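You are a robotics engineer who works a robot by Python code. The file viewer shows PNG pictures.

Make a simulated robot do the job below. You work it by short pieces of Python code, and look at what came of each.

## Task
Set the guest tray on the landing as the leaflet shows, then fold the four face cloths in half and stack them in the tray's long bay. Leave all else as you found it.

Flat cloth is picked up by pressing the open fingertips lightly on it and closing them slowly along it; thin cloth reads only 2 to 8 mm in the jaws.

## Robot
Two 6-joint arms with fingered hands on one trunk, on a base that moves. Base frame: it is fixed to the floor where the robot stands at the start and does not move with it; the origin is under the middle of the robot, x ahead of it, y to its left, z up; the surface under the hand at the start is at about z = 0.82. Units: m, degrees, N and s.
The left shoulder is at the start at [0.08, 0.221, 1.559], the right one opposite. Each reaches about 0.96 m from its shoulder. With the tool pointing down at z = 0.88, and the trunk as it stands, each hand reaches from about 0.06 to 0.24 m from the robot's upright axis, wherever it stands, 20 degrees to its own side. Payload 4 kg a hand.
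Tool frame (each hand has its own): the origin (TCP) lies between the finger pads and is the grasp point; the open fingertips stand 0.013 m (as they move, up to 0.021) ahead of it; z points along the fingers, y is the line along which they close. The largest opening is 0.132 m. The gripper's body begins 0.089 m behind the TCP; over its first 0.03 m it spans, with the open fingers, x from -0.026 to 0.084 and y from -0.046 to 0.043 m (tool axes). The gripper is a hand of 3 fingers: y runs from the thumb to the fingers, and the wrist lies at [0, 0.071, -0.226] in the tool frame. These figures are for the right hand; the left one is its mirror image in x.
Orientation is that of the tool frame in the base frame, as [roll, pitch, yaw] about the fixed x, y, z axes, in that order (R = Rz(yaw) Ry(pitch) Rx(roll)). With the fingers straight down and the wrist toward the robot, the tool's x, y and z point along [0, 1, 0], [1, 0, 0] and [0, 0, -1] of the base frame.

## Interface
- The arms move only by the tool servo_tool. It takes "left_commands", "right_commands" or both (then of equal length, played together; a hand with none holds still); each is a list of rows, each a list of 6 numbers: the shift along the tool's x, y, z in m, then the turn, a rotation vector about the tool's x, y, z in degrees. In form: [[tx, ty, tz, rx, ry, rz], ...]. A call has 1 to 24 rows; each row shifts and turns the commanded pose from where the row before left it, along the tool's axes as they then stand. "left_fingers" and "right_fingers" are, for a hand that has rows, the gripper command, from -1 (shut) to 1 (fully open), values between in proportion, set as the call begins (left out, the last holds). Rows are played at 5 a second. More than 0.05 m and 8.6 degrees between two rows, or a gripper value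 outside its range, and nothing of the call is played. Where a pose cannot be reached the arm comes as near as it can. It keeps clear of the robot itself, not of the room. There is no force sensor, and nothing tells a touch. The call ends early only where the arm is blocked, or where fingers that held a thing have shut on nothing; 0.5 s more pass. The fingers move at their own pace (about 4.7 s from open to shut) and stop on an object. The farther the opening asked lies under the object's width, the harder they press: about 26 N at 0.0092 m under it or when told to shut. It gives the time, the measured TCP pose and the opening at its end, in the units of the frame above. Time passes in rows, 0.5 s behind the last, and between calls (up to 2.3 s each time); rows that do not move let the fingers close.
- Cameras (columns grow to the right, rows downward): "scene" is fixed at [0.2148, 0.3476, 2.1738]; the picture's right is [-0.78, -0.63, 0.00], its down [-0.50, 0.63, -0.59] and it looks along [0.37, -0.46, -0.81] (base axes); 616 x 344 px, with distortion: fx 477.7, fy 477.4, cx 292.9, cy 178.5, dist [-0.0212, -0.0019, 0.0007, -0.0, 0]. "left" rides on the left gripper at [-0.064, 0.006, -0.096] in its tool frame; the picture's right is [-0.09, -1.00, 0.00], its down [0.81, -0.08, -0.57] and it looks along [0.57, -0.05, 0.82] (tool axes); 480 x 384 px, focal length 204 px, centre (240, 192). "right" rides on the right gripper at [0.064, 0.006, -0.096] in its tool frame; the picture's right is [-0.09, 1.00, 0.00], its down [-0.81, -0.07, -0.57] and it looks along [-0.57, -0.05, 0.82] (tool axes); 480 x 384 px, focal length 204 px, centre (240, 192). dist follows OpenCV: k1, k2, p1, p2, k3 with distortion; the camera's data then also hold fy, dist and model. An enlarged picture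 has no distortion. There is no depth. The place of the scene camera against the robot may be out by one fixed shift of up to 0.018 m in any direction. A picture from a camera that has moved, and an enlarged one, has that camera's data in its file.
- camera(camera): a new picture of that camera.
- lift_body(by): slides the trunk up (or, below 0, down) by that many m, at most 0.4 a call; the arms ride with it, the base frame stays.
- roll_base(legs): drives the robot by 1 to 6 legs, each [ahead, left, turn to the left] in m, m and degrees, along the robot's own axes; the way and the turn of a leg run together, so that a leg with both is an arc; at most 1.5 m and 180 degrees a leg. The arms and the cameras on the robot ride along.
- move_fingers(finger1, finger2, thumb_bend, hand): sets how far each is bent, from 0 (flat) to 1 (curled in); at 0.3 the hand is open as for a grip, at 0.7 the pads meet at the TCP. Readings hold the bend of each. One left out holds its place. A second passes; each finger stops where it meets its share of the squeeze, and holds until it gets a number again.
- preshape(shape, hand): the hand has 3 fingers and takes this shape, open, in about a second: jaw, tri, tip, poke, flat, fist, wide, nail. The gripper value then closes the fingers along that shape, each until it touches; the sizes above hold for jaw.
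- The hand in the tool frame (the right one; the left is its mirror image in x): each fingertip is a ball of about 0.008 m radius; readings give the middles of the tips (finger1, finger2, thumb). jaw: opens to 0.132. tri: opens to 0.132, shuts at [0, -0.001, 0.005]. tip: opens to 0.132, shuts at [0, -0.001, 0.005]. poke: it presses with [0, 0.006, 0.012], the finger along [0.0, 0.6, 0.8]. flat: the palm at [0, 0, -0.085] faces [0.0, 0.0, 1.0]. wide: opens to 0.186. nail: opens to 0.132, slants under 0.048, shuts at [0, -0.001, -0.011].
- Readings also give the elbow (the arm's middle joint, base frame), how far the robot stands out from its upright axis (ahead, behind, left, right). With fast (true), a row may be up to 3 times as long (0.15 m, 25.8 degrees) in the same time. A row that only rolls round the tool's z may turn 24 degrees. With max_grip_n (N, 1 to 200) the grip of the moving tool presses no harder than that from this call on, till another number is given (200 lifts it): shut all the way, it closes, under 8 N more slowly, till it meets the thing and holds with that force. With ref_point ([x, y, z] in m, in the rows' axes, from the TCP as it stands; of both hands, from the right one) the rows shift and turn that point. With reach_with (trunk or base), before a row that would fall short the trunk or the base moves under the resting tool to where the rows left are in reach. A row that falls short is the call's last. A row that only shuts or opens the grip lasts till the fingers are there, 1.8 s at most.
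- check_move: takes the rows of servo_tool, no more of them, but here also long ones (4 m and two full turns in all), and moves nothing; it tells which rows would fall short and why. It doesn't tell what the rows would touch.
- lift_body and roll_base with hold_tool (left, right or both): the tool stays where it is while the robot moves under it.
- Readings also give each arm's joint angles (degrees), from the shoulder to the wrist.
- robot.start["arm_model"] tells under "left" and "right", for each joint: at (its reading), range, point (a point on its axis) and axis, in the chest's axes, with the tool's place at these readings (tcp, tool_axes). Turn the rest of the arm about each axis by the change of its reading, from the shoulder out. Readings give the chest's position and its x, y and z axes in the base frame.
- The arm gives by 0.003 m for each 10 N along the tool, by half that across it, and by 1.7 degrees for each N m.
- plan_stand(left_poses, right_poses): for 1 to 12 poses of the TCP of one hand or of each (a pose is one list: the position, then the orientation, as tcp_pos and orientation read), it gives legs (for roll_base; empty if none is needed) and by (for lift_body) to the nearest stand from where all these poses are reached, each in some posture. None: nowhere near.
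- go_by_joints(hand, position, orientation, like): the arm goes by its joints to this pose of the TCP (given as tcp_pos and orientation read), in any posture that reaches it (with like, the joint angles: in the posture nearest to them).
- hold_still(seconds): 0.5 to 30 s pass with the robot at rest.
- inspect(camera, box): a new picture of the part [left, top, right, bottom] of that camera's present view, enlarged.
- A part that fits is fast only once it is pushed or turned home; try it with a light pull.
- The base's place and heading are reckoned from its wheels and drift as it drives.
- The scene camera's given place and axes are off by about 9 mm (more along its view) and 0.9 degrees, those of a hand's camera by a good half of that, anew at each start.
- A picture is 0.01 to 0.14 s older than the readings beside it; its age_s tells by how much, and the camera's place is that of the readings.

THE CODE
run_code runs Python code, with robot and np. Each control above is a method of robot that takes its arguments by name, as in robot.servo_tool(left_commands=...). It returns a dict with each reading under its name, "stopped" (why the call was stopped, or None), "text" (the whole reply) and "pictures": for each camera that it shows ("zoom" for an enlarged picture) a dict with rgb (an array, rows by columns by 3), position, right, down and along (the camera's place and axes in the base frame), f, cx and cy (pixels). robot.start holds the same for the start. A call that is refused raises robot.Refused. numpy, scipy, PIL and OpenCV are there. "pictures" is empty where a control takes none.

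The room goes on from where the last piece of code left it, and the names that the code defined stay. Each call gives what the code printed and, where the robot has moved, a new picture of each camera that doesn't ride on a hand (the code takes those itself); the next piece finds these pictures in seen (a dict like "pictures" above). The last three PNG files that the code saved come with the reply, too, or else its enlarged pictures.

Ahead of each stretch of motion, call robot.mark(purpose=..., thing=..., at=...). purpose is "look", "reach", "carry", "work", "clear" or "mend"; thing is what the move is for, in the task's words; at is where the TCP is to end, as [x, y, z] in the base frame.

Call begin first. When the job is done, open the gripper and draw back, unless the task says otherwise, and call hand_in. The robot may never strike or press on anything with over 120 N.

Request:
begin()

```text
The code runs in /workdir/runs/start0.
clock: 0.0
left_tcp_pos: [0.6806, 0.045, 1.1312]
left_orientation: [-179.9, 0.0, 90.0]
left_grip_width: 0.132
left_shape: jaw
left_bend: [0.3, 0.3, 0.3]
left_fingertips: [[-0.0117, 0.073, 0.0046], [0.0118, 0.0742, 0.0048], [-0.0001, -0.0752, 0.0041]]
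left_joint angles: [-14.6, 72.9, 0.0, 2.0, 10.2, -113.5, 15.3]
left_elbow: [0.438, 0.128, 1.485]
right_tcp_pos: [0.2616, -0.6052, 0.941]
right_orientation: [180.0, -0.1, 90.0]
right_grip_width: 0.132
right_shape: jaw
right_bend: [0.3, 0.3, 0.3]
right_fingertips: [[0.0124, 0.0741, 0.005], [-0.0109, 0.0748, 0.0044], [0.0003, -0.0749, 0.0048]]
right_joint angles: [57.0, 11.9, 0.0, 79.2, -35.2, -111.4, -64.2]
right_elbow: [0.142, -0.317, 1.2]
trunk travel left (down, up): [-0.811, 0.029]
robot x, y, heading: [0.0004, 0.0001, -0.0]
stands out: [0.81, 0.29, 0.31, 0.66]
chest position: [0.0045, -0.0022, 1.5586]
chest axes: [[1.0, 0.0, -0.0029], [0.0, 1.0, 0.0014], [0.0029, -0.0014, 1.0]]
at 0 s; pictures: scene
```

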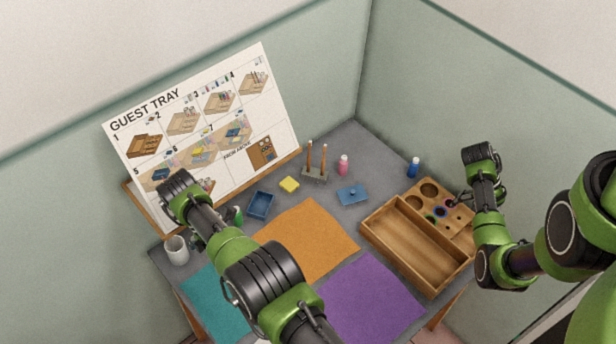

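```python
import numpy as np, cv2, json
from PIL import Image
print({k:v for k,v in robot.start.items() if k not in('pictures','text')})
def save(p,name,scale=1):
    im=Image.fromarray(p['rgb'])
    if scale!=1: im=im.resize((int(im.width*scale),int(im.height*scale)),Image.LANCZOS)
    im.save(name)
r=robot.inspect(camera='scene',box=[95,30,315,245]); z=r['pictures']['zoom']; print(z['rgb'].shape, r['text']); save(z,'a.png')
r=robot.camera(camera='left'); L0=r['pictures']['left']; save(L0,'b.png',2); print({k:v for k,v in L0.items() if k!='rgb'})
r=robot.camera(camera='right'); R0=r['pictures']['right']; save(R0,'c.png',2)
print({k:v for k,v in robot.start['pictures']['scene'].items() if k!='rgb'})
```

```text
{'stopped': None, 'clock': 0.0, 'left_tcp_pos': [0.6806, 0.045, 1.1312], 'left_orientation': [-179.9, 0.0, 90.0], 'left_grip_width': 0.132, 'left_shape': 'jaw', 'left_bend': [0.3, 0.3, 0.3], 'left_fingertips': [[-0.0117, 0.073, 0.0046], [0.0118, 0.0742, 0.0048], [-0.0001, -0.0752, 0.0041]], 'left_joint angles': [-14.6, 72.9, 0.0, 2.0, 10.2, -113.5, 15.3], 'left_elbow': [0.438, 0.128, 1.485], 'right_tcp_pos': [0.2616, -0.6052, 0.941], 'right_orientation': [180.0, -0.1, 90.0], 'right_grip_width': 0.132, 'right_shape': 'jaw', 'right_bend': [0.3, 0.3, 0.3], 'right_fingertips': [[0.0124, 0.0741, 0.005], [-0.0109, 0.0748, 0.0044], [0.0003, -0.0749, 0.0048]], 'right_joint angles': [57.0, 11.9, 0.0, 79.2, -35.2, -111.4, -64.2], 'right_elbow': [0.142, -0.317, 1.2], 'trunk travel left (down, up)': [-0.811, 0.029], 'robot x, y, heading': [0.0004, 0.0001, -0.0], 'stands out': [0.81, 0.29, 0.31, 0.66], 'chest position': [0.0045, -0.0022, 1.5586], 'chest axes': [[1.0, 0.0, -0.0029], [0.0, 1.0, 0.0014], [0.0029, -0.0014, 1.0]], 'arm_model': {'left': {'at': [-14.61, 72.91, 0.0,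 1.97, 10.2, -113.5, 15.32], 'range': [[-107.0, 107.0], [-66.0, 124.0], [0.0, 0.0], [2.0, 147.0], [-164.0, 164.0], [-115.0, 115.0], [-172.0, 172.0]], 'point': [[0.0752, 0.2232, 0.1037], [0.0755, 0.223, 0.0], [0.1796, 0.1959, -0.0327], [0.4333, 0.1297, -0.0727], [0.5262, 0.1055, -0.1376], [0.7436, 0.0488, -0.1976], [0.6989, 0.0487, -0.2514]], 'axis': [[-0.0029, 0.0014, 1.0], [-0.2522, -0.9677, 0.0006], [0.0, 0.0, 0.0], [-0.2522, -0.9677, 0.0006], [-0.9349, 0.2438, 0.2578], [-0.204, -0.9638, 0.1718], [0.6391, 0.0018, 0.7691]], 'slides': [False, False, False, False, False, False, False], 'tcp': [0.674, 0.0482, -0.4235], 'tool_axes': [[0.0008, 1.0, -0.0031], [1.0, -0.0008, 0.0048], [0.0048, -0.0031, -1.0]]}, 'right': {'at': [56.98, 11.89, 0.0, 79.25, -35.25, -111.41, -64.25], 'range': [[-107.0, 107.0], [-66.0, 124.0], [0.0, 0.0], [2.0, 147.0], [-164.0, 164.0], [-115.0, 115.0], [-172.0, 172.0]], 'point': [[0.0752, -0.2185, 0.1043], [0.0755, -0.2186, 0.0007], [0.0884, -0.2382, -0.1094], [0.1389, -0.3151, -0.3581], [0.199, -0.4075, -0.3936], [0.3257, -0.6024, -0.3883], [0.281, -0.6025, -0.4422]], 'axis': [[0.0029, -0.0014, -1.0], [-0.8385, -0.545, -0.0017], [0.0, 0.0, 0.0], [-0.8385, -0.545, -0.0017], [0.5448, -0.8383, 0.0227], [-0.6927, -0.4346, 0.5756], [-0.6389, -0.0006, -0.7693]], 'slides': [False, False, False, False, False, False, False], 'tcp': [0.2561, -0.6026, -0.6143], 'tool_axes': [[-0.0004, 1.0, -0.0004], [1.0, 0.0004, 0.005], [0.005, -0.0004, -1.0]]}}}
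(346, 616, 3) 1.60 times; it has an f, cx and cy of its own
{'position': array([ 0.6872, -0.0188,  1.2278]), 'right': array([-0.9957, -0.0929,  0.001 ]), 'down': array([-0.0755,  0.815 ,  0.5744]), 'along': array([-0.0542,  0.5719, -0.8186]), 'f': 203.9, 'cx': 240.0, 'cy': 192.0, 'age_s': 0.1}
{'position': array([0.2148, 0.3476, 2.1738]), 'right': array([-0.7804, -0.6253,  0.    ]), 'down': array([-0.5047,  0.6299, -0.5904]), 'along': array([ 0.3691, -0.4607, -0.8071]), 'f': 477.7, 'cx': 292.9, 'cy': 178.5, 'fy': 477.4, 'dist': array([-0.0212, -0.0019,  0.0007, -0.    ,  0.    ]), 'model': 'radial', 'age_s': 0.084}
at 0 s; pictures: a.png, b.png, c.png
```

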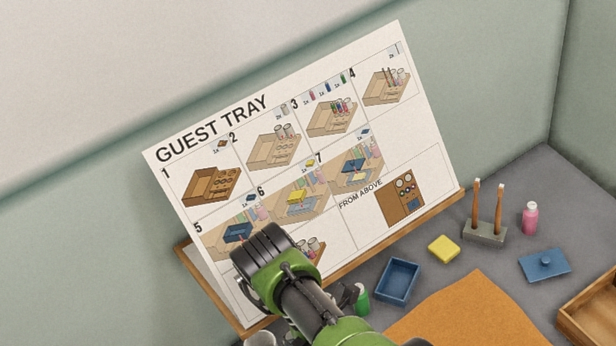

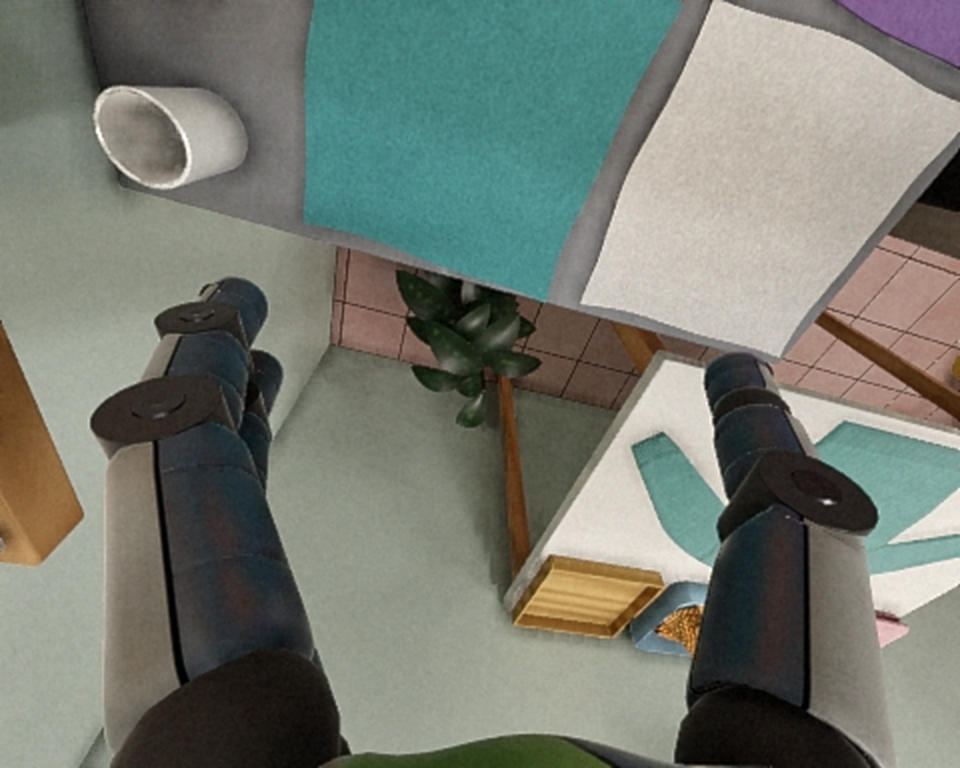

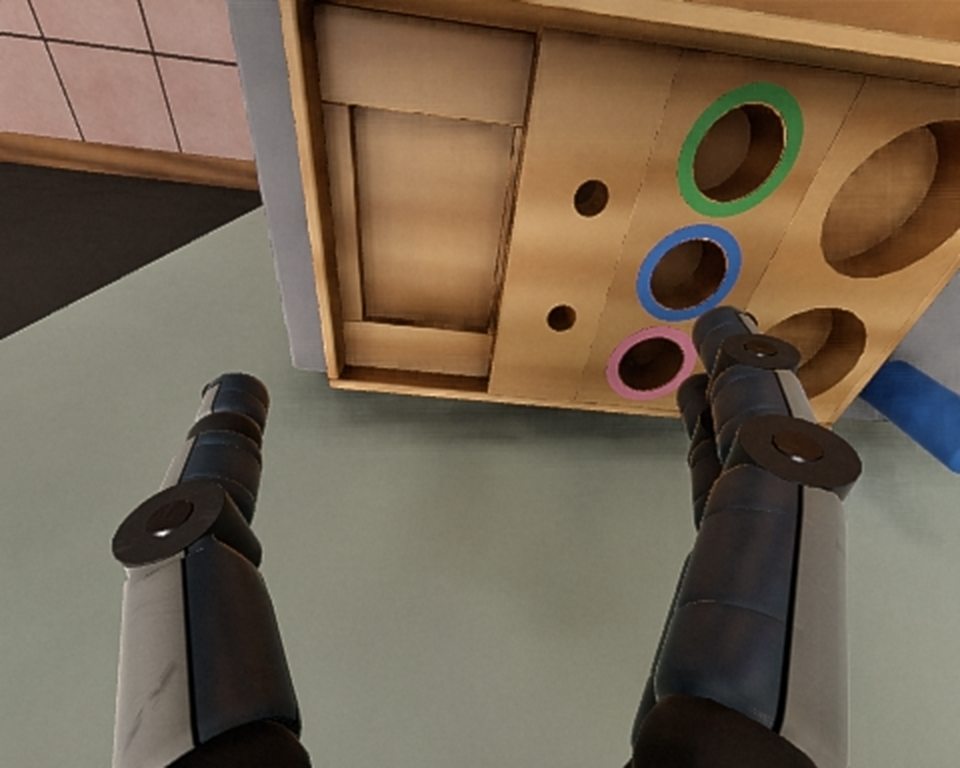

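```python
def zoom(box,name,camera='scene',scale=1.5):
    r=robot.inspect(camera=camera,box=box); z=r['pictures']['zoom']; save(z,name,scale); return z
z1=zoom([108,90,210,165],'a.png',scale=2)
z2=zoom([190,40,292,125],'b.png',scale=2)
z3=zoom([130,130,232,200],'c.png',scale=2)
```

```text
at 0 s; pictures: a.png, b.png, c.png
```

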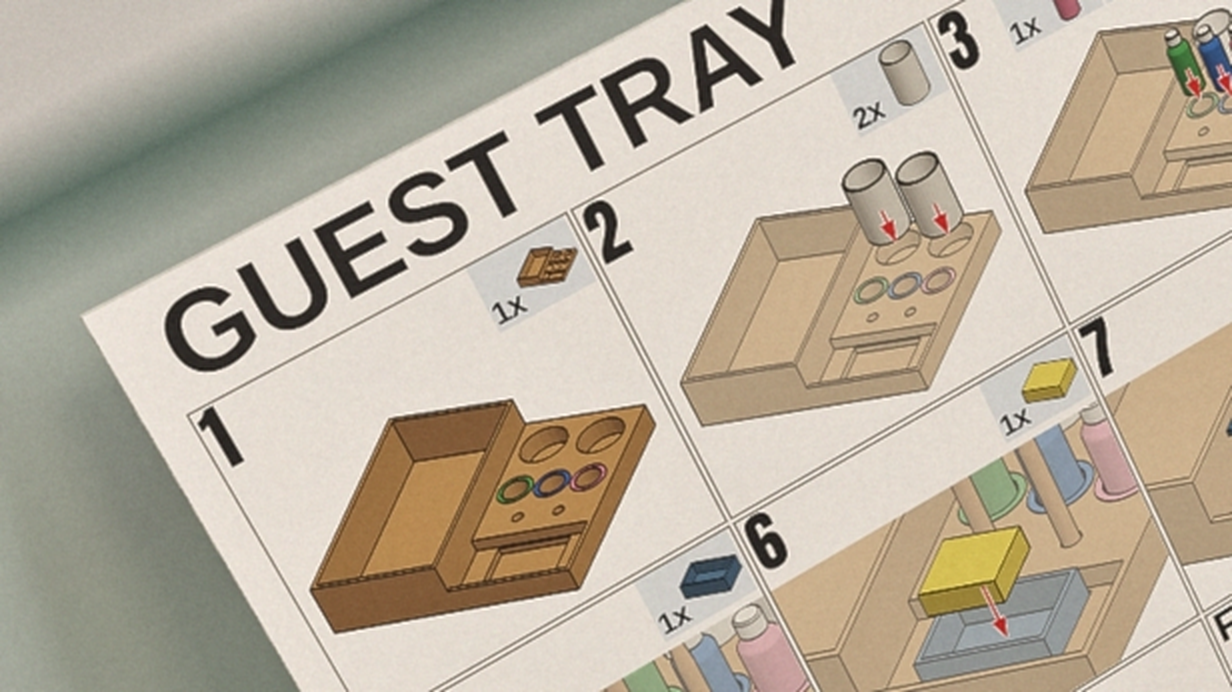

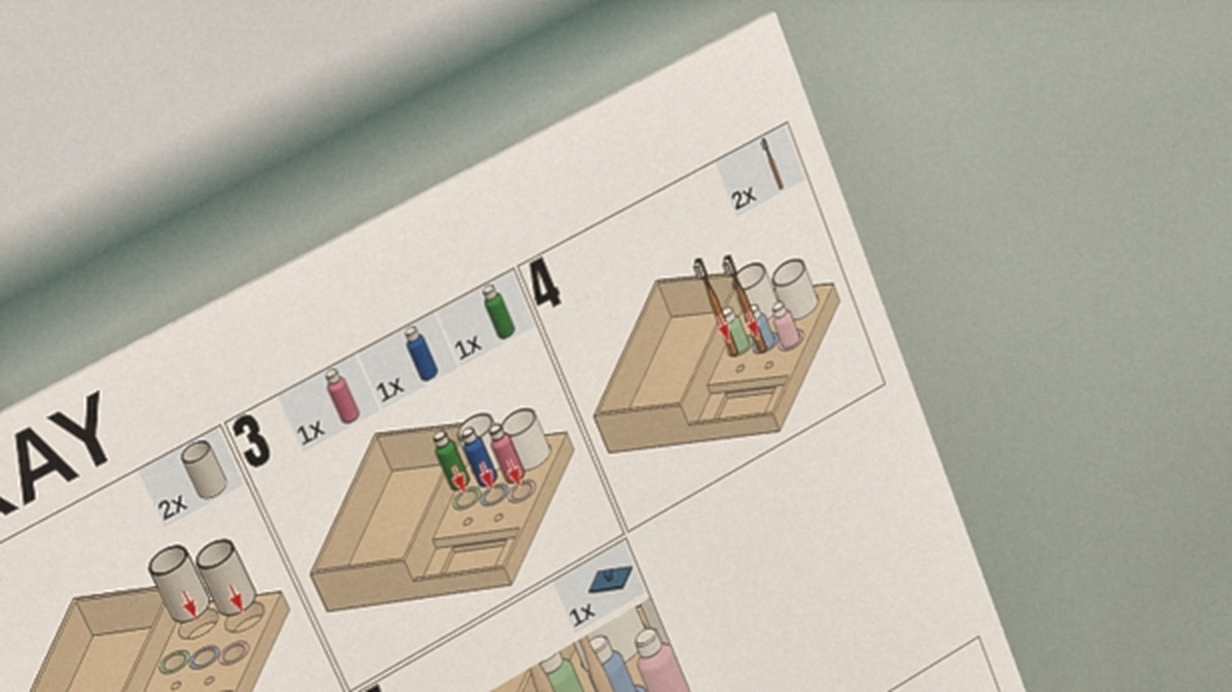

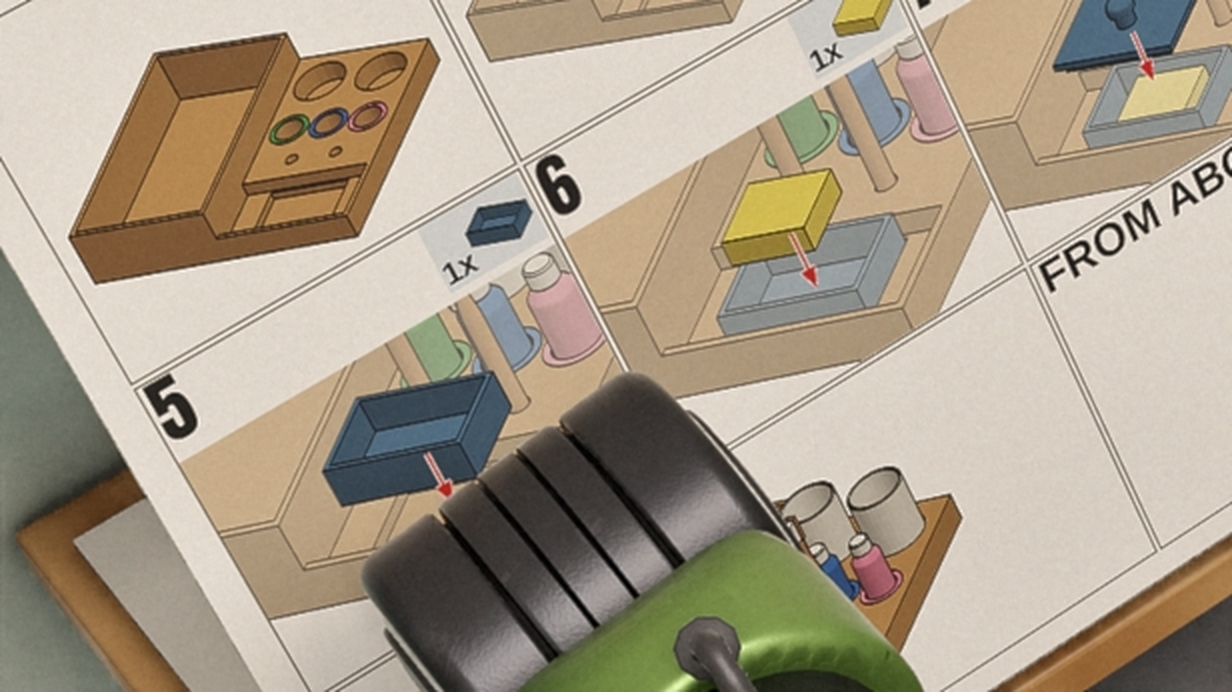

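```python
z4=zoom([200,110,302,190],'a.png',scale=2)
z5=zoom([230,130,400,240],'b.png',scale=2)
z6=zoom([350,140,510,305],'c.png',scale=2)
```

```text
at 0 s; pictures: a.png, b.png, c.png
```

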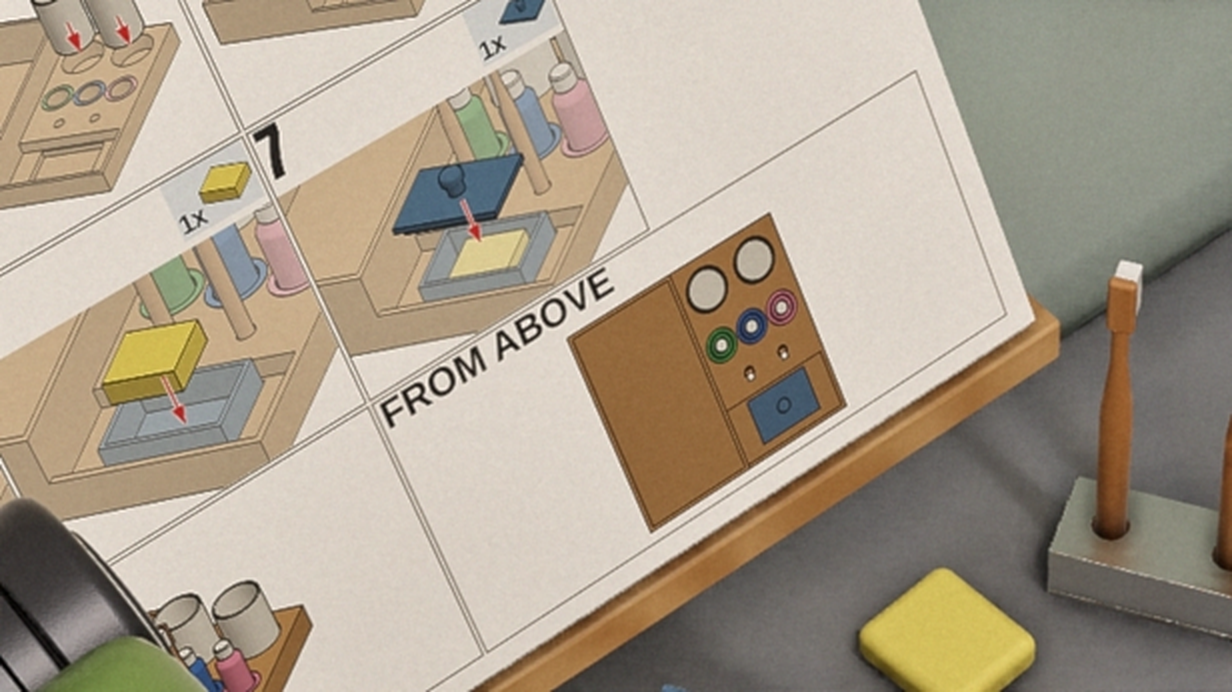

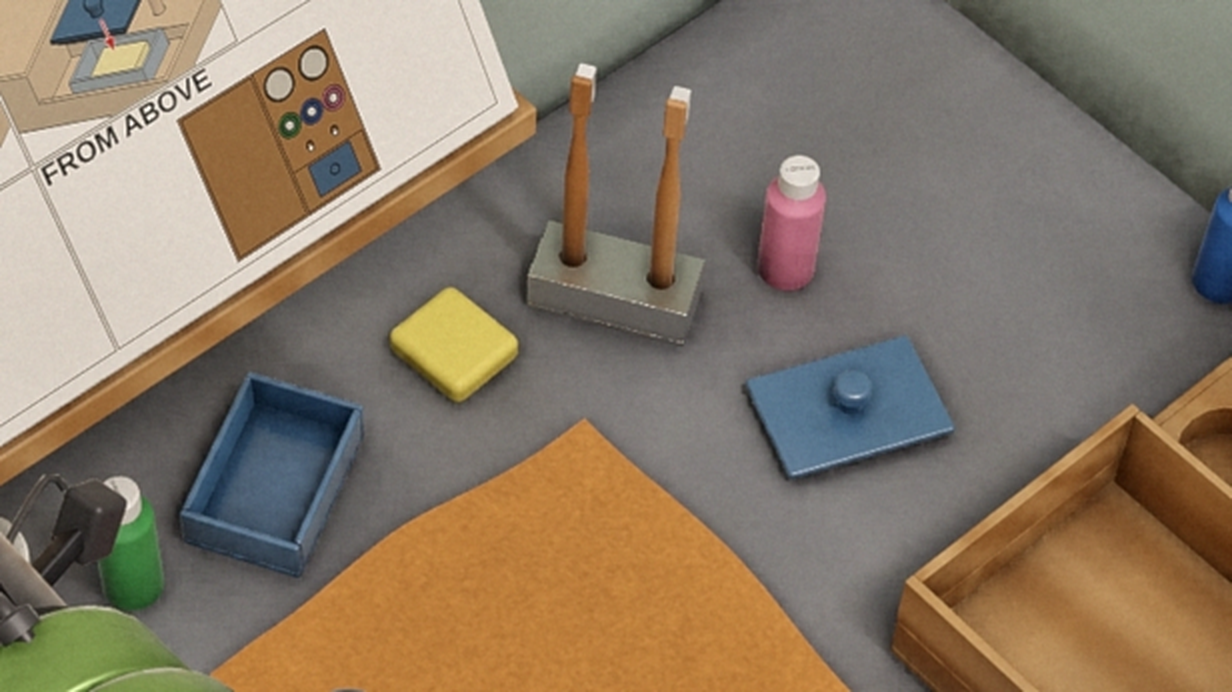

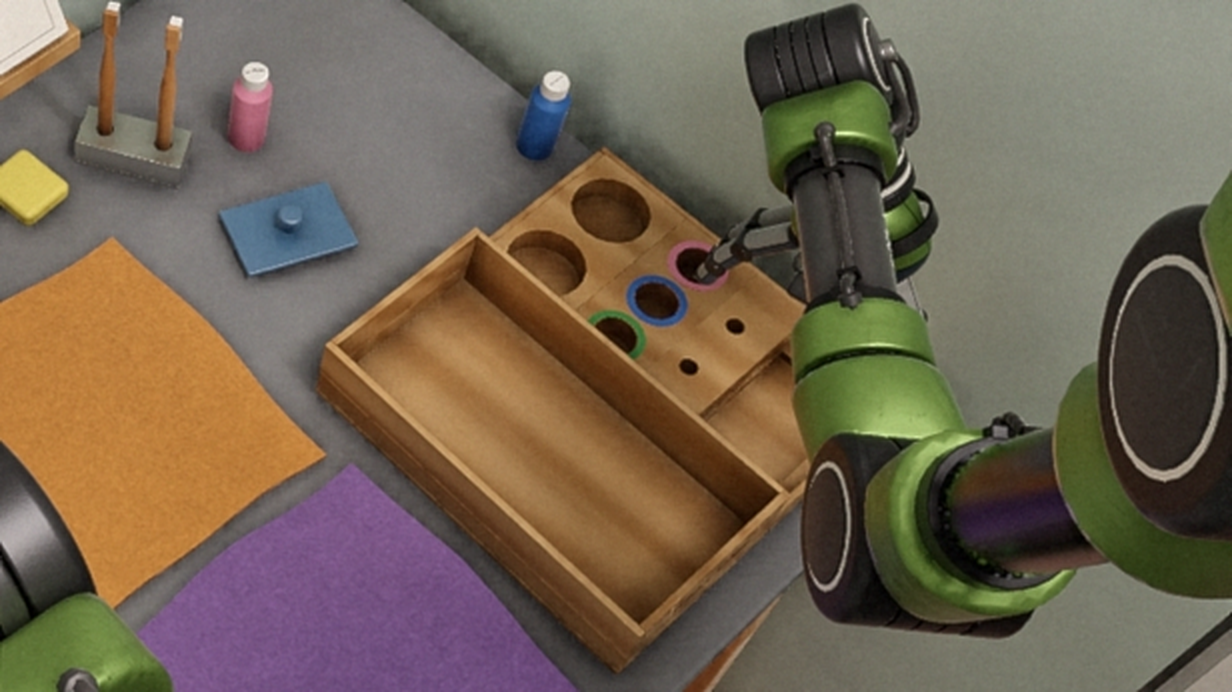

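```python
from scipy.spatial.transform import Rotation as Rot
from PIL import ImageDraw
def ray(p,u,v):
    x=(u-p['cx'])/p['f']; y=(v-p['cy'])/p.get('fy',p['f'])
    if 'dist' in p and p['dist'] is not None:
        K=np.array([[p['f'],0,p['cx']],[0,p.get('fy',p['f']),p['cy']],[0,0,1]])
        x,y=cv2.undistortPoints(np.array([[[u,v]]],float),K,np.array(p['dist'],float))[0,0]
    d=np.array(p['along'])+x*np.array(p['right'])+y*np.array(p['down'])
    return np.array(p['position'],float),d/np.linalg.norm(d)
def onz(p,u,v,z):
    o,d=ray(p,u,v); return o+d*(z-o[2])/d[2]
def proj(p,P):
    P=np.asarray(P,float); q=P-np.array(p['position'])
    zz=q@np.array(p['along']); x=q@np.array(p['right'])/zz; y=q@np.array(p['down'])/zz
    if 'dist' in p and p['dist'] is not None:
        k1,k2,p1,p2,k3=p['dist']; r2=x*x+y*y; s=1+k1*r2+k2*r2*r2+k3*r2**3
        x,y=x*s+2*p1*x*y+p2*(r2+2*x*x), y*s+p1*(r2+2*y*y)+2*p2*x*y
    return np.stack([p['cx']+p['f']*x,p['cy']+p.get('fy',p['f'])*y],-1)
def tri(obs):
    A=np.zeros((3,3));b=np.zeros(3);rs=[]
    for p,u,v in obs:
        o,d=ray(p,u,v); M=np.eye(3)-np.outer(d,d);A+=M;b+=M@o;rs.append((o,M))
    X=np.linalg.solve(A,b); return X,[round(float(np.linalg.norm(M@(X-o))),4) for o,M in rs]
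def ortho(p,z,x0,x1,y0,y1,res=0.001,grid=0.05,name=None):
    # picture: up=+x, left=+y
    xs=np.arange(x1,x0,-res); ys=np.arange(y1,y0,-res)
    X,Y=np.meshgrid(xs,ys,indexing='ij'); P=np.stack([X,Y,np.full_like(X,z)],-1)
    uv=proj(p,P).astype(np.float32)
    back=((P-np.array(p['position']))@np.array(p['along']))<0.01
    uv[back]=-100
    img=cv2.remap(np.ascontiguousarray(p['rgb']),uv[...,0],uv[...,1],cv2.INTER_CUBIC)
    raw=img.copy()
    im=Image.fromarray(img); d=ImageDraw.Draw(im,'RGBA')
    if grid:
        for gx in np.arange(np.ceil(x0/grid)*grid,x1,grid):
            r=(x1-gx)/res; d.line([(0,r),(im.width,r)],fill=(255,255,255,70)); d.text((2,r-10),'%.3f'%gx,fill=(255,255,0,255))
        for gy in np.arange(np.ceil(y0/grid)*grid,y1,grid):
            c=(y1-gy)/res; d.line([(c,0),(c,im.height)],fill=(255,255,255,70)); d.text((c+2,2),'%.3f'%gy,fill=(255,255,0,255))
    if name: im.save(name)
    return raw
S0=robot.camera(camera='scene')['pictures']['scene']
ortho(S0,0.82,0.05,1.05,-0.85,0.35,0.001,0.1,'a.png')
z7=zoom([135,190,300,344],'b.png',scale=2)
ortho(L0,0.82,0.05,1.05,-0.5,0.5,0.001,0.1,'c.png')
```

```text
at 0 s; pictures: a.png, b.png, c.png
```

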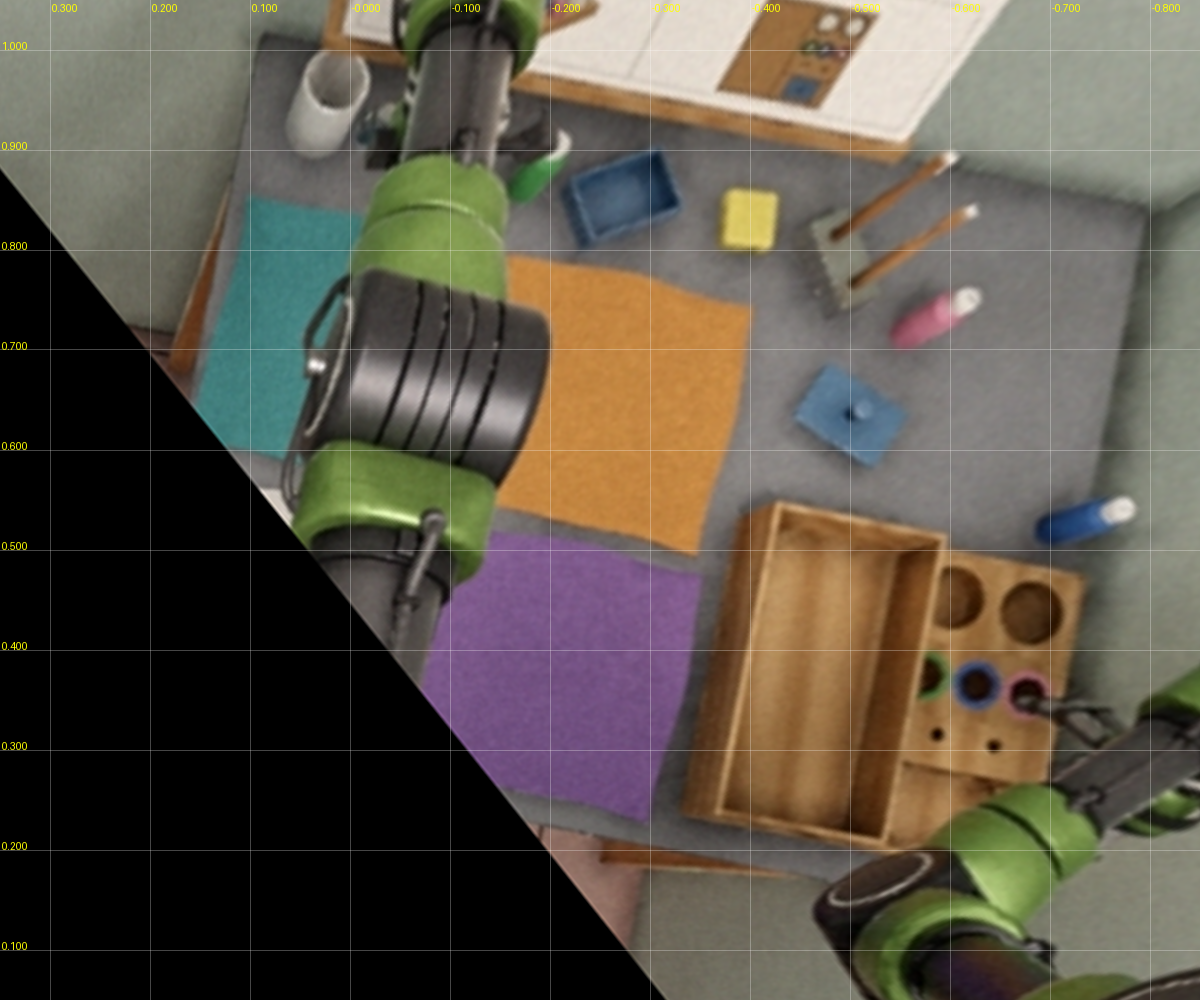

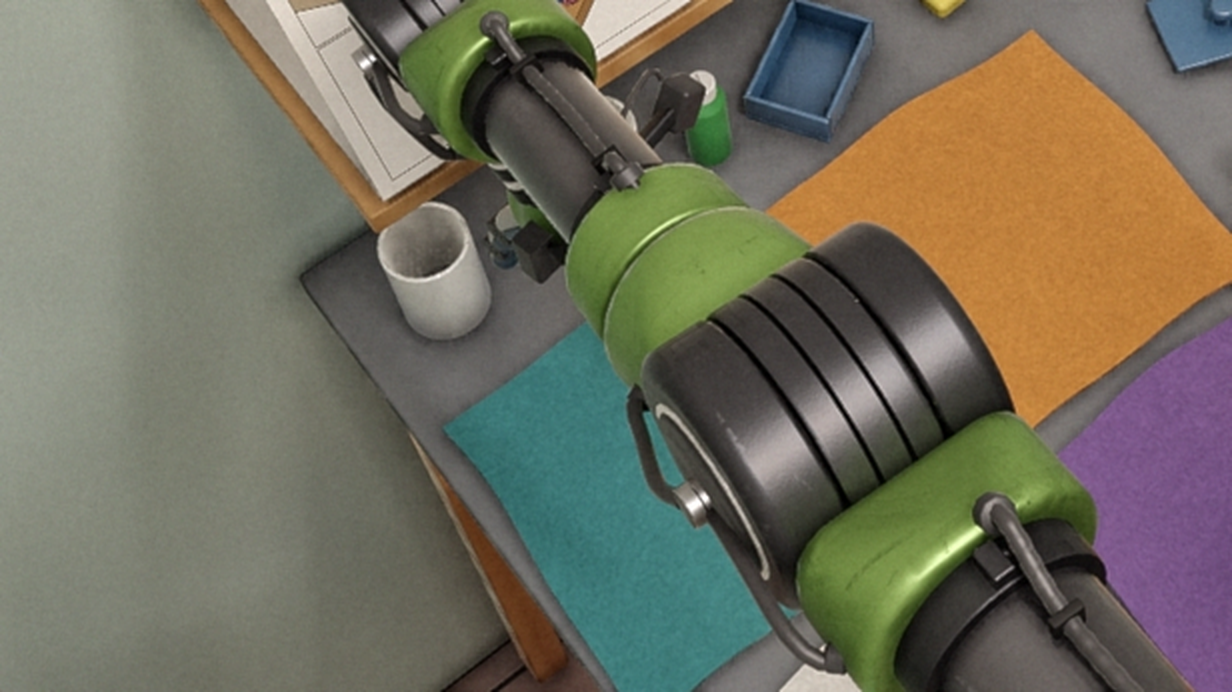

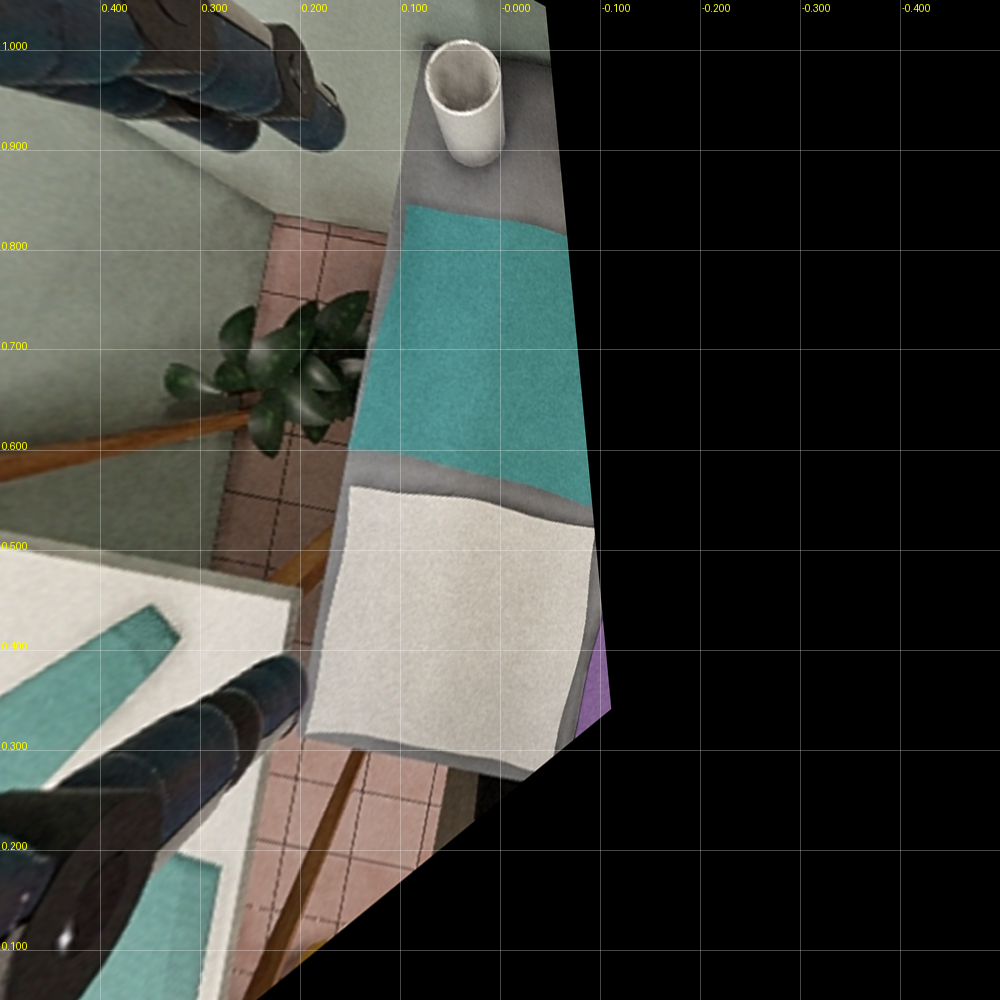

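```python
import time
from scipy.optimize import least_squares
AM=robot.start['arm_model']
def rotax(a,deg):
    a=np.array(a,float); return Rot.from_rotvec(a/np.linalg.norm(a)*np.radians(deg)).as_matrix()
def orth(M):
    u,s,vt=np.linalg.svd(M); return u@vt
JI=[0,1,3,4,5,6]
def rodr(a,t):
    K=np.array([[0,-a[2],a[1]],[a[2],0,-a[0]],[-a[1],a[0],0]]); return np.eye(3)+np.sin(t)*K+(1-np.cos(t))*K@K
_M={}
for h in('left','right'):
    m=AM[h]; _M[h]=dict(at=np.array(m['at'])[JI],pt=np.array(m['point'])[JI],ax=np.array([np.array(m['axis'][i])/np.linalg.norm(m['axis'][i]) for i in JI]),tcp=np.array(m['tcp']),R=orth(np.array(m['tool_axes']).T),rng=np.array(m['range'])[JI])
def fk_c(h,q):
    m=_M[h]; R=np.eye(3); t=np.zeros(3); pts=[];axs=[]
    for i in range(6):
        pts.append(R@m['pt'][i]+t); axs.append(R@m['ax'][i])
        Ri=rodr(m['ax'][i],np.radians(q[i]-m['at'][i])); ti=m['pt'][i]-Ri@m['pt'][i]
        t=R@ti+t; R=R@Ri
    return R@m['tcp']+t,R@m['R'],np.array(pts),np.array(axs)
def chest(x=0,y=0,hd=0,z=1.5586):
    Rz=rotax([0,0,1],hd); return np.array([x,y,z])+Rz@np.array([0.0045,-0.0022,0]),Rz
def ik(h,P,R,ch,q0=None,it=60):
    c,Rc=ch; Pc=Rc.T@(np.array(P)-c); Rt=Rc.T@R; m=_M[h]
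    q=np.array(q0,float).copy()
    for k in range(it):
        p,Rr,pts,axs=fk_c(h,q)
        e=np.r_[Pc-p,0.25*Rot.from_matrix(Rt@Rr.T).as_rotvec()]
        if np.linalg.norm(e)<1e-4: break
        J=np.vstack([np.cross(axs,p-pts).T,0.25*axs.T])
        dq=np.degrees(J.T@np.linalg.solve(J@J.T+1e-4*np.eye(6),e))
        s=np.abs(dq).max()
        if s>25: dq*=25/s
        q=np.clip(q+dq,m['rng'][:,0],m['rng'][:,1])
    return q,np.linalg.norm(e)
def ik_all(h,P,R,ch):
    sols=[]
    for q4 in(-120,-40,40,120):
        for q5 in(-60,60):
            for q6 in(-120,0,120):
                q,e=ik(h,P,R,ch,[0,30,70,q4,q5,q6],40)
                if e<1e-3 and not any(np.abs(q-s).max()<3 for s in sols): sols.append(q)
    return sols
def Rtool(yaw,tilt=0,side=0):
    # yaw: direction (deg, base) of the tool's y with fingers down. tilt: turn about tool x, side: about tool y
    y=np.array([np.cos(np.radians(yaw)),np.sin(np.radians(yaw)),0]); z=np.array([0,0,-1.]); x=np.cross(y,z)
    return np.stack([x,y,z],1)@rotax([1,0,0],tilt)@rotax([0,1,0],side)
for h in('left','right'):
    print(h,fk_c(h,[0,0,2,0,0,0])[0].round(3),'\n',fk_c(h,[0,0,2,0,0,0])[1].round(3),'\n',fk_c(h,[0,0,2,0,0,0])[2].round(3))
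    print(fk_c(h,[0,90,2,0,0,0])[0].round(3),'\n',fk_c(h,[0,90,2,0,0,0])[1].round(3),'\n',fk_c(h,[0,90,2,0,0,0])[2].round(3))
print(Rtool(0))
for zc in (1.5586,1.35):
  for yaw in range(0,360,45):
    print(zc,yaw,[s.round(0).tolist() for s in ik_all('right',[0.43,-0.6,0.92],Rtool(yaw),chest(z=zc))])
```

```text
left [ 0.189  0.222 -0.933] 
 [[-0.     0.741  0.671]
 [ 1.     0.001 -0.001]
 [-0.001  0.671 -0.741]] 
 [[ 0.075  0.223  0.104]
 [ 0.076  0.223  0.   ]
 [ 0.115  0.222 -0.375]
 [ 0.081  0.222 -0.486]
 [ 0.09   0.222 -0.718]
 [ 0.092  0.222 -0.788]]
[1.008 0.223 0.113] 
 [[ 0.    -0.671  0.741]
 [ 1.     0.001  0.001]
 [-0.001  0.741  0.671]] 
 [[0.075 0.223 0.104]
 [0.076 0.223 0.   ]
 [0.45  0.223 0.039]
 [0.561 0.223 0.005]
 [0.794 0.223 0.014]
 [0.863 0.223 0.017]]
right [ 0.189 -0.22  -0.932] 
 [[ 0.     0.741  0.671]
 [ 1.     0.001 -0.001]
 [-0.001  0.671 -0.741]] 
 [[ 0.075 -0.218  0.104]
 [ 0.075 -0.219  0.001]
 [ 0.115 -0.219 -0.374]
 [ 0.081 -0.219 -0.485]
 [ 0.09  -0.22  -0.717]
 [ 0.092 -0.22  -0.787]]
[ 1.008 -0.218  0.114] 
 [[-0.    -0.671  0.741]
 [ 1.     0.001  0.001]
 [-0.001  0.741  0.671]] 
 [[ 0.075 -0.218  0.104]
 [ 0.075 -0.219  0.001]
 [ 0.45  -0.219  0.04 ]
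 [ 0.561 -0.219  0.006]
 [ 0.793 -0.219  0.015]
 [ 0.863 -0.219  0.018]]
[[ 0.  1.  0.]
 [ 1.  0.  0.]
 [ 0.  0. -1.]]
1.5586 0 [[42.0, 35.0, 39.0, -26.0, -105.0, -42.0], [42.0, 35.0, 39.0, 154.0, 105.0, 138.0]]
1.5586 45 [[39.0, 23.0, 58.0, -40.0, -87.0, -81.0], [39.0, 23.0, 58.0, 140.0, 87.0, 99.0]]
1.5586 90 [[41.0, 14.0, 72.0, -33.0, -62.0, -122.0], [41.0, 14.0, 72.0, 147.0, 62.0, 58.0]]
1.5586 135 []
1.5586 180 [[54.0, 15.0, 71.0, -145.0, 64.0, -63.0], [54.0, 15.0, 71.0, 35.0, -64.0, 117.0]]
1.5586 225 [[55.0, 25.0, 57.0, 39.0, -90.0, 77.0], [55.0, 25.0, 57.0, -141.0, 90.0, -103.0]]
1.5586 270 [[52.0, 36.0, 37.0, -156.0, 105.0, -142.0], [52.0, 36.0, 37.0, 24.0, -105.0, 38.0]]
1.5586 315 [[47.0, 44.0, 23.0, -1.0, -107.0, -2.0]]
1.35 0 []
1.35 45 [[39.0, 25.0, 91.0, -44.0, -113.0, -104.0], [39.0, 25.0, 91.0, 136.0, 113.0, 76.0]]
1.35 90 [[41.0, 18.0, 102.0, -29.0, -91.0, -140.0], [41.0, 18.0, 102.0, 151.0, 91.0, 40.0]]
1.35 135 []
1.35 180 [[54.0, 18.0, 101.0, -149.0, 93.0, -44.0], [54.0, 18.0, 101.0, 31.0, -93.0, 136.0]]
1.35 225 []
1.35 270 []
1.35 315 []
at 0 s; pictures: none, as the robot has not moved
```

```python
def rpy(R): return Rot.from_matrix(R).as_euler('xyz',degrees=True).round(2).tolist()
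def pose(P,R): return [float(v) for v in P]+rpy(R)
for poses in ([pose([0.915,0.03,0.89],Rtool(90))],
              [pose([0.915,0.03,0.89],Rtool(120))],
              [pose([0.915,0.03,0.89],Rtool(120,0,-30))],
              [pose([0.915,0.03,0.89],Rtool(120,0,30))],
              [pose([0.915,0.03,0.89],Rtool(120)),pose([0.42,-0.65,0.89],Rtool(80))],
              [pose([0.845,-0.27,0.84],Rtool(110)),pose([0.22,-0.6,0.85],Rtool(170))],
              [pose([1.1,-0.3,1.1],Rtool(110))]):
    try:
        r=robot.plan_stand(right_poses=poses); print(poses[0],r['text'])
    except Exception as e: print(e)
print(Rtool(90,0,30).round(2))
z=zoom([400,180,616,344],'a.png',scale=2)
```

```text
[0.915, 0.03, 0.89, 180.0, 0.0, 180.0] legs: None
by: None
[0.915, 0.03, 0.89, -180.0, 0.0, -150.0] legs: [[0.075, -0.075, 0.0], [0.0, 0.0, 60.0]]
by: -0.4
[0.915, 0.03, 0.89, -180.0, 30.0, -150.0] legs: [[0.0, 0.0, 60.0]]
by: -0.3
[0.915, 0.03, 0.89, -180.0, -30.0, -150.0] legs: None
by: None
[0.915, 0.03, 0.89, -180.0, 0.0, -150.0] legs: None
by: None
[0.845, -0.27, 0.84, -180.0, 0.0, -160.0] legs: None
by: None
[1.1, -0.3, 1.1, -180.0, 0.0, -160.0] legs: None
by: None
[[-0.87  0.   -0.5 ]
 [ 0.    1.    0.  ]
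 [ 0.5   0.   -0.87]]
at 0 s; pictures: scene, a.png
```

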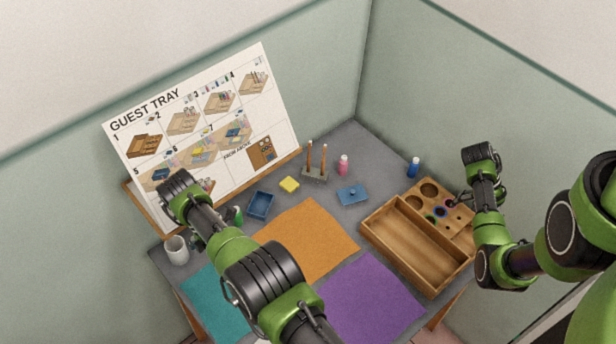

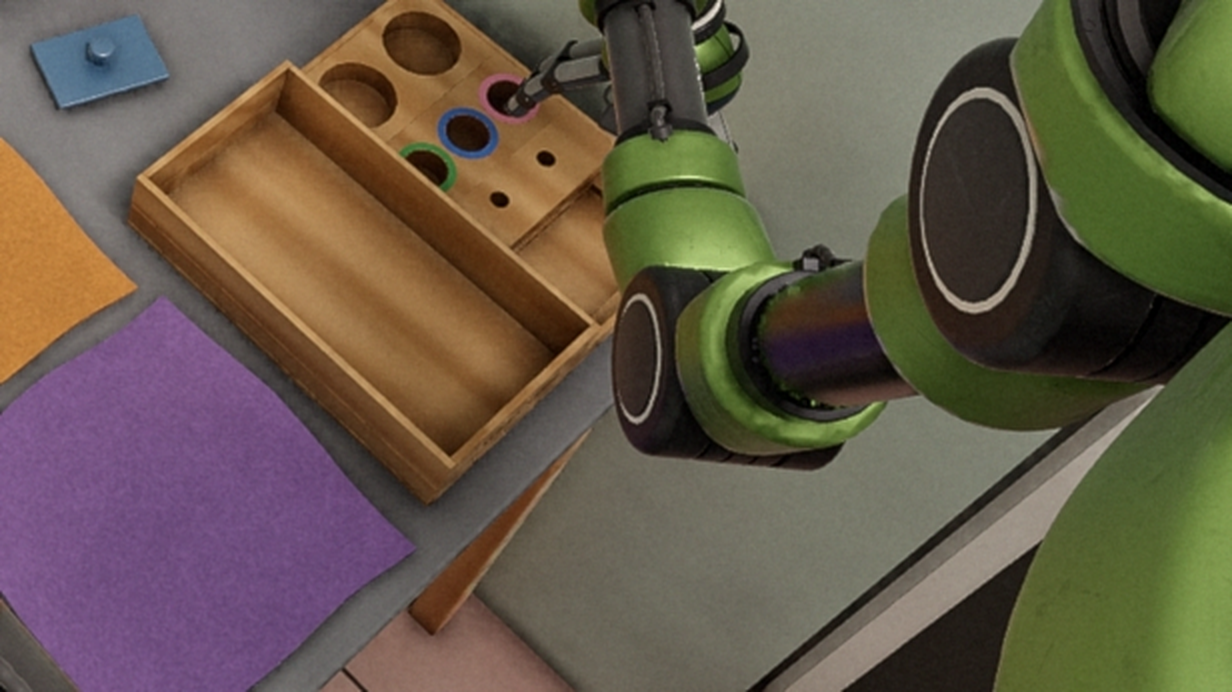

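```python
Zs={}
Zs['tray']=zoom([392,170,494,250],'a.png',scale=2)
Zs['R_rings']=zoom([240,20,480,215],'b.png',camera='right',scale=2)
Zs['R_rec']=zoom([120,0,320,215],'c.png',camera='right',scale=2)
for k,z in Zs.items(): print(k,z['rgb'].shape,{a:b for a,b in z.items() if a!='rgb'})
```

```text
tray (346, 616, 3) {'position': array([0.2148, 0.3476, 2.1738]), 'right': array([-0.7804, -0.6253,  0.    ]), 'down': array([-0.5047,  0.6299, -0.5904]), 'along': array([ 0.3691, -0.4607, -0.8071]), 'f': 2059.8, 'cx': -341.3, 'cy': 37.0, 'age_s': 0.084}
R_rings (384, 480, 3) {'position': array([ 0.2676, -0.5413,  1.0378]), 'right': array([ 0.9958, -0.0914, -0.001 ]), 'down': array([-0.0742, -0.8156,  0.5739]), 'along': array([-0.0533, -0.5714, -0.8189]), 'f': 401.6, 'cx': 7.4, 'cy': 338.7, 'age_s': 0.073}
R_rec (384, 480, 3) {'position': array([ 0.2676, -0.5413,  1.0378]), 'right': array([ 0.9958, -0.0914, -0.001 ]), 'down': array([-0.0742, -0.8156,  0.5739]), 'along': array([-0.0533, -0.5714, -0.8189]), 'f': 364.2, 'cx': 275.7, 'cy': 342.9, 'age_s': 0.073}
at 0 s; pictures: a.png, b.png, c.png
```

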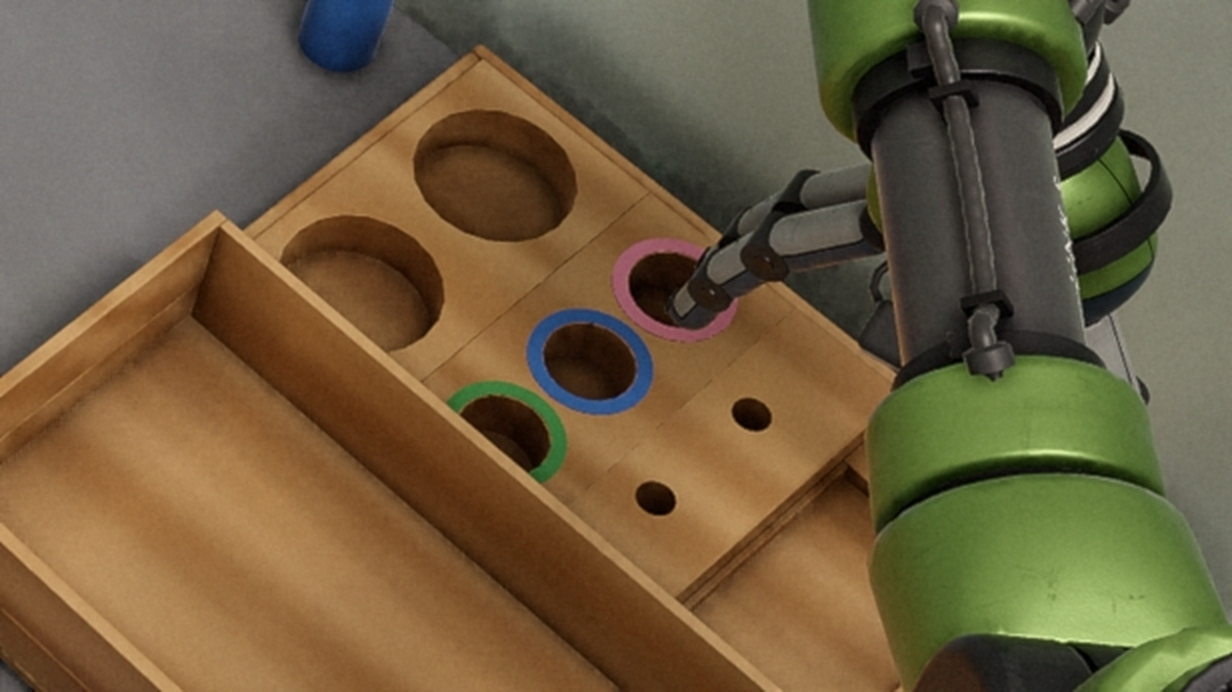

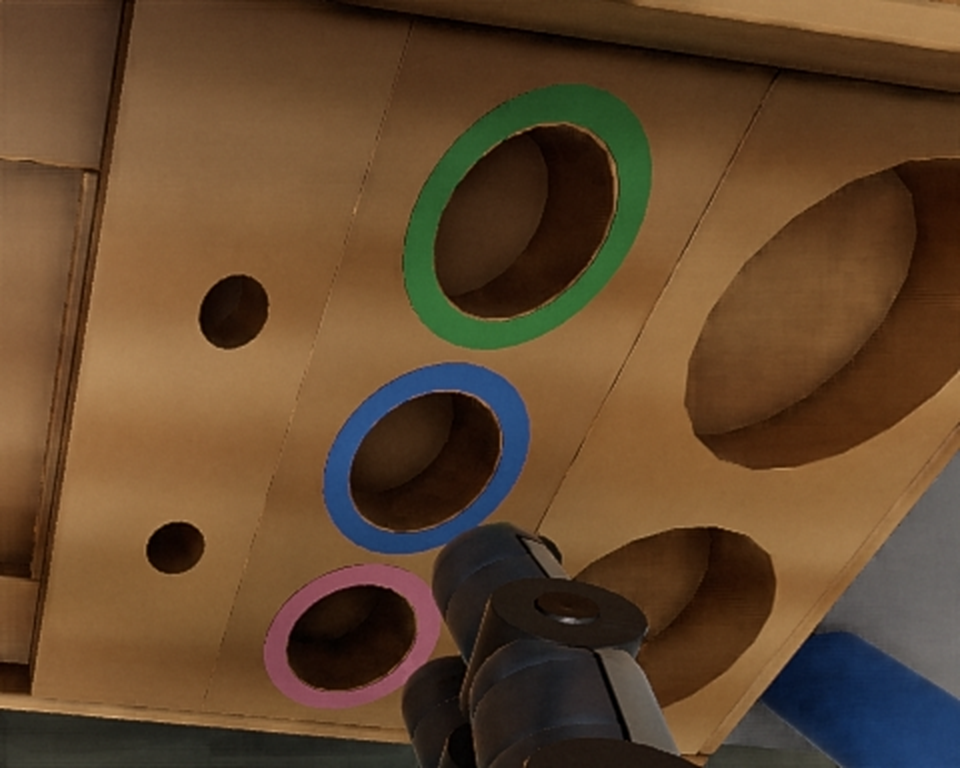

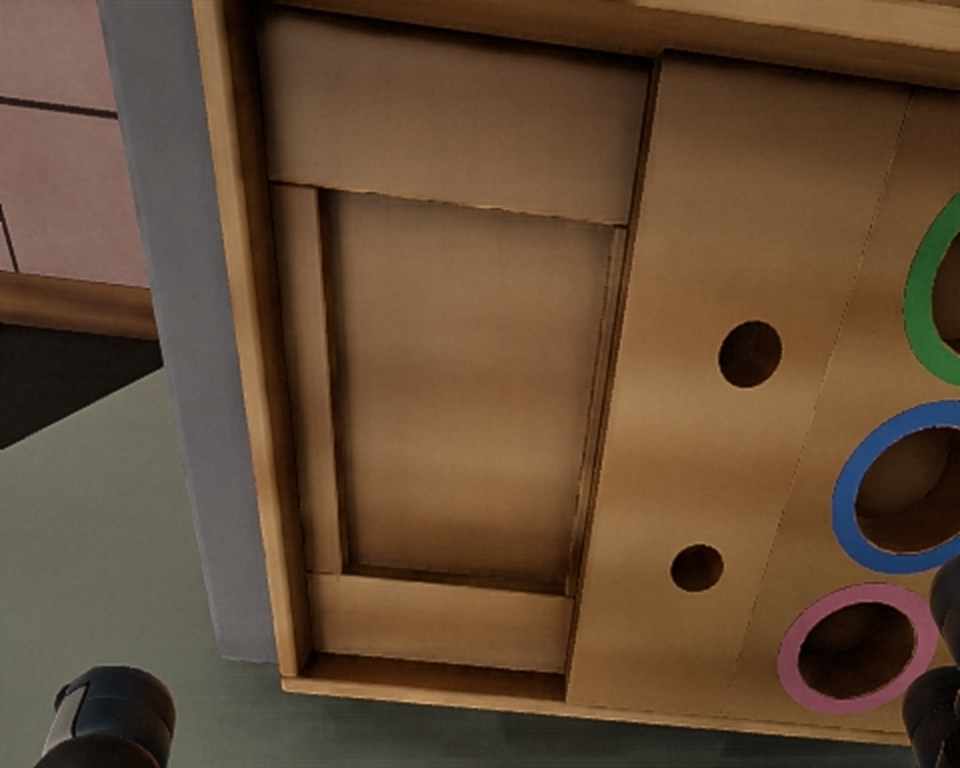

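```python
def O(z,u,v,s=2): return (z,(u+0.5)/s-0.5,(v+0.5)/s-0.5)
T=Zs['tray'];A=Zs['R_rings'];B=Zs['R_rec']
for n,ob in dict(h1=[O(T,656,498),O(A,234,311)],h2=[O(T,751,414),O(A,175,548)],blue=[O(T,589,361),O(A,425,462)],pink=[O(T,674,289),O(A,351,638)],corner=[O(T,479,45),O(A,705,765)]).items():
    X,e=tri(ob); print(n,X.round(4),e)
ortho(R0,0.85,0.12,0.52,-0.75,-0.45,0.0004,0.02,'a.png')
ortho(T,0.85,0.12,0.52,-0.75,-0.45,0.0004,0.02,'b.png')
```

```text
h1 [ 0.3156 -0.5848  0.8243] [0.0018, 0.0018]
h2 [ 0.3067 -0.6599  0.7991] [0.0021, 0.0021]
blue [ 0.3649 -0.6222  0.8312] [0.0043, 0.0043]
pink [ 0.3536 -0.6724  0.8335] [0.0051, 0.0051]
corner [ 0.4674 -0.7218  0.8445] [0.0058, 0.0058]
at 0 s; pictures: a.png, b.png
```

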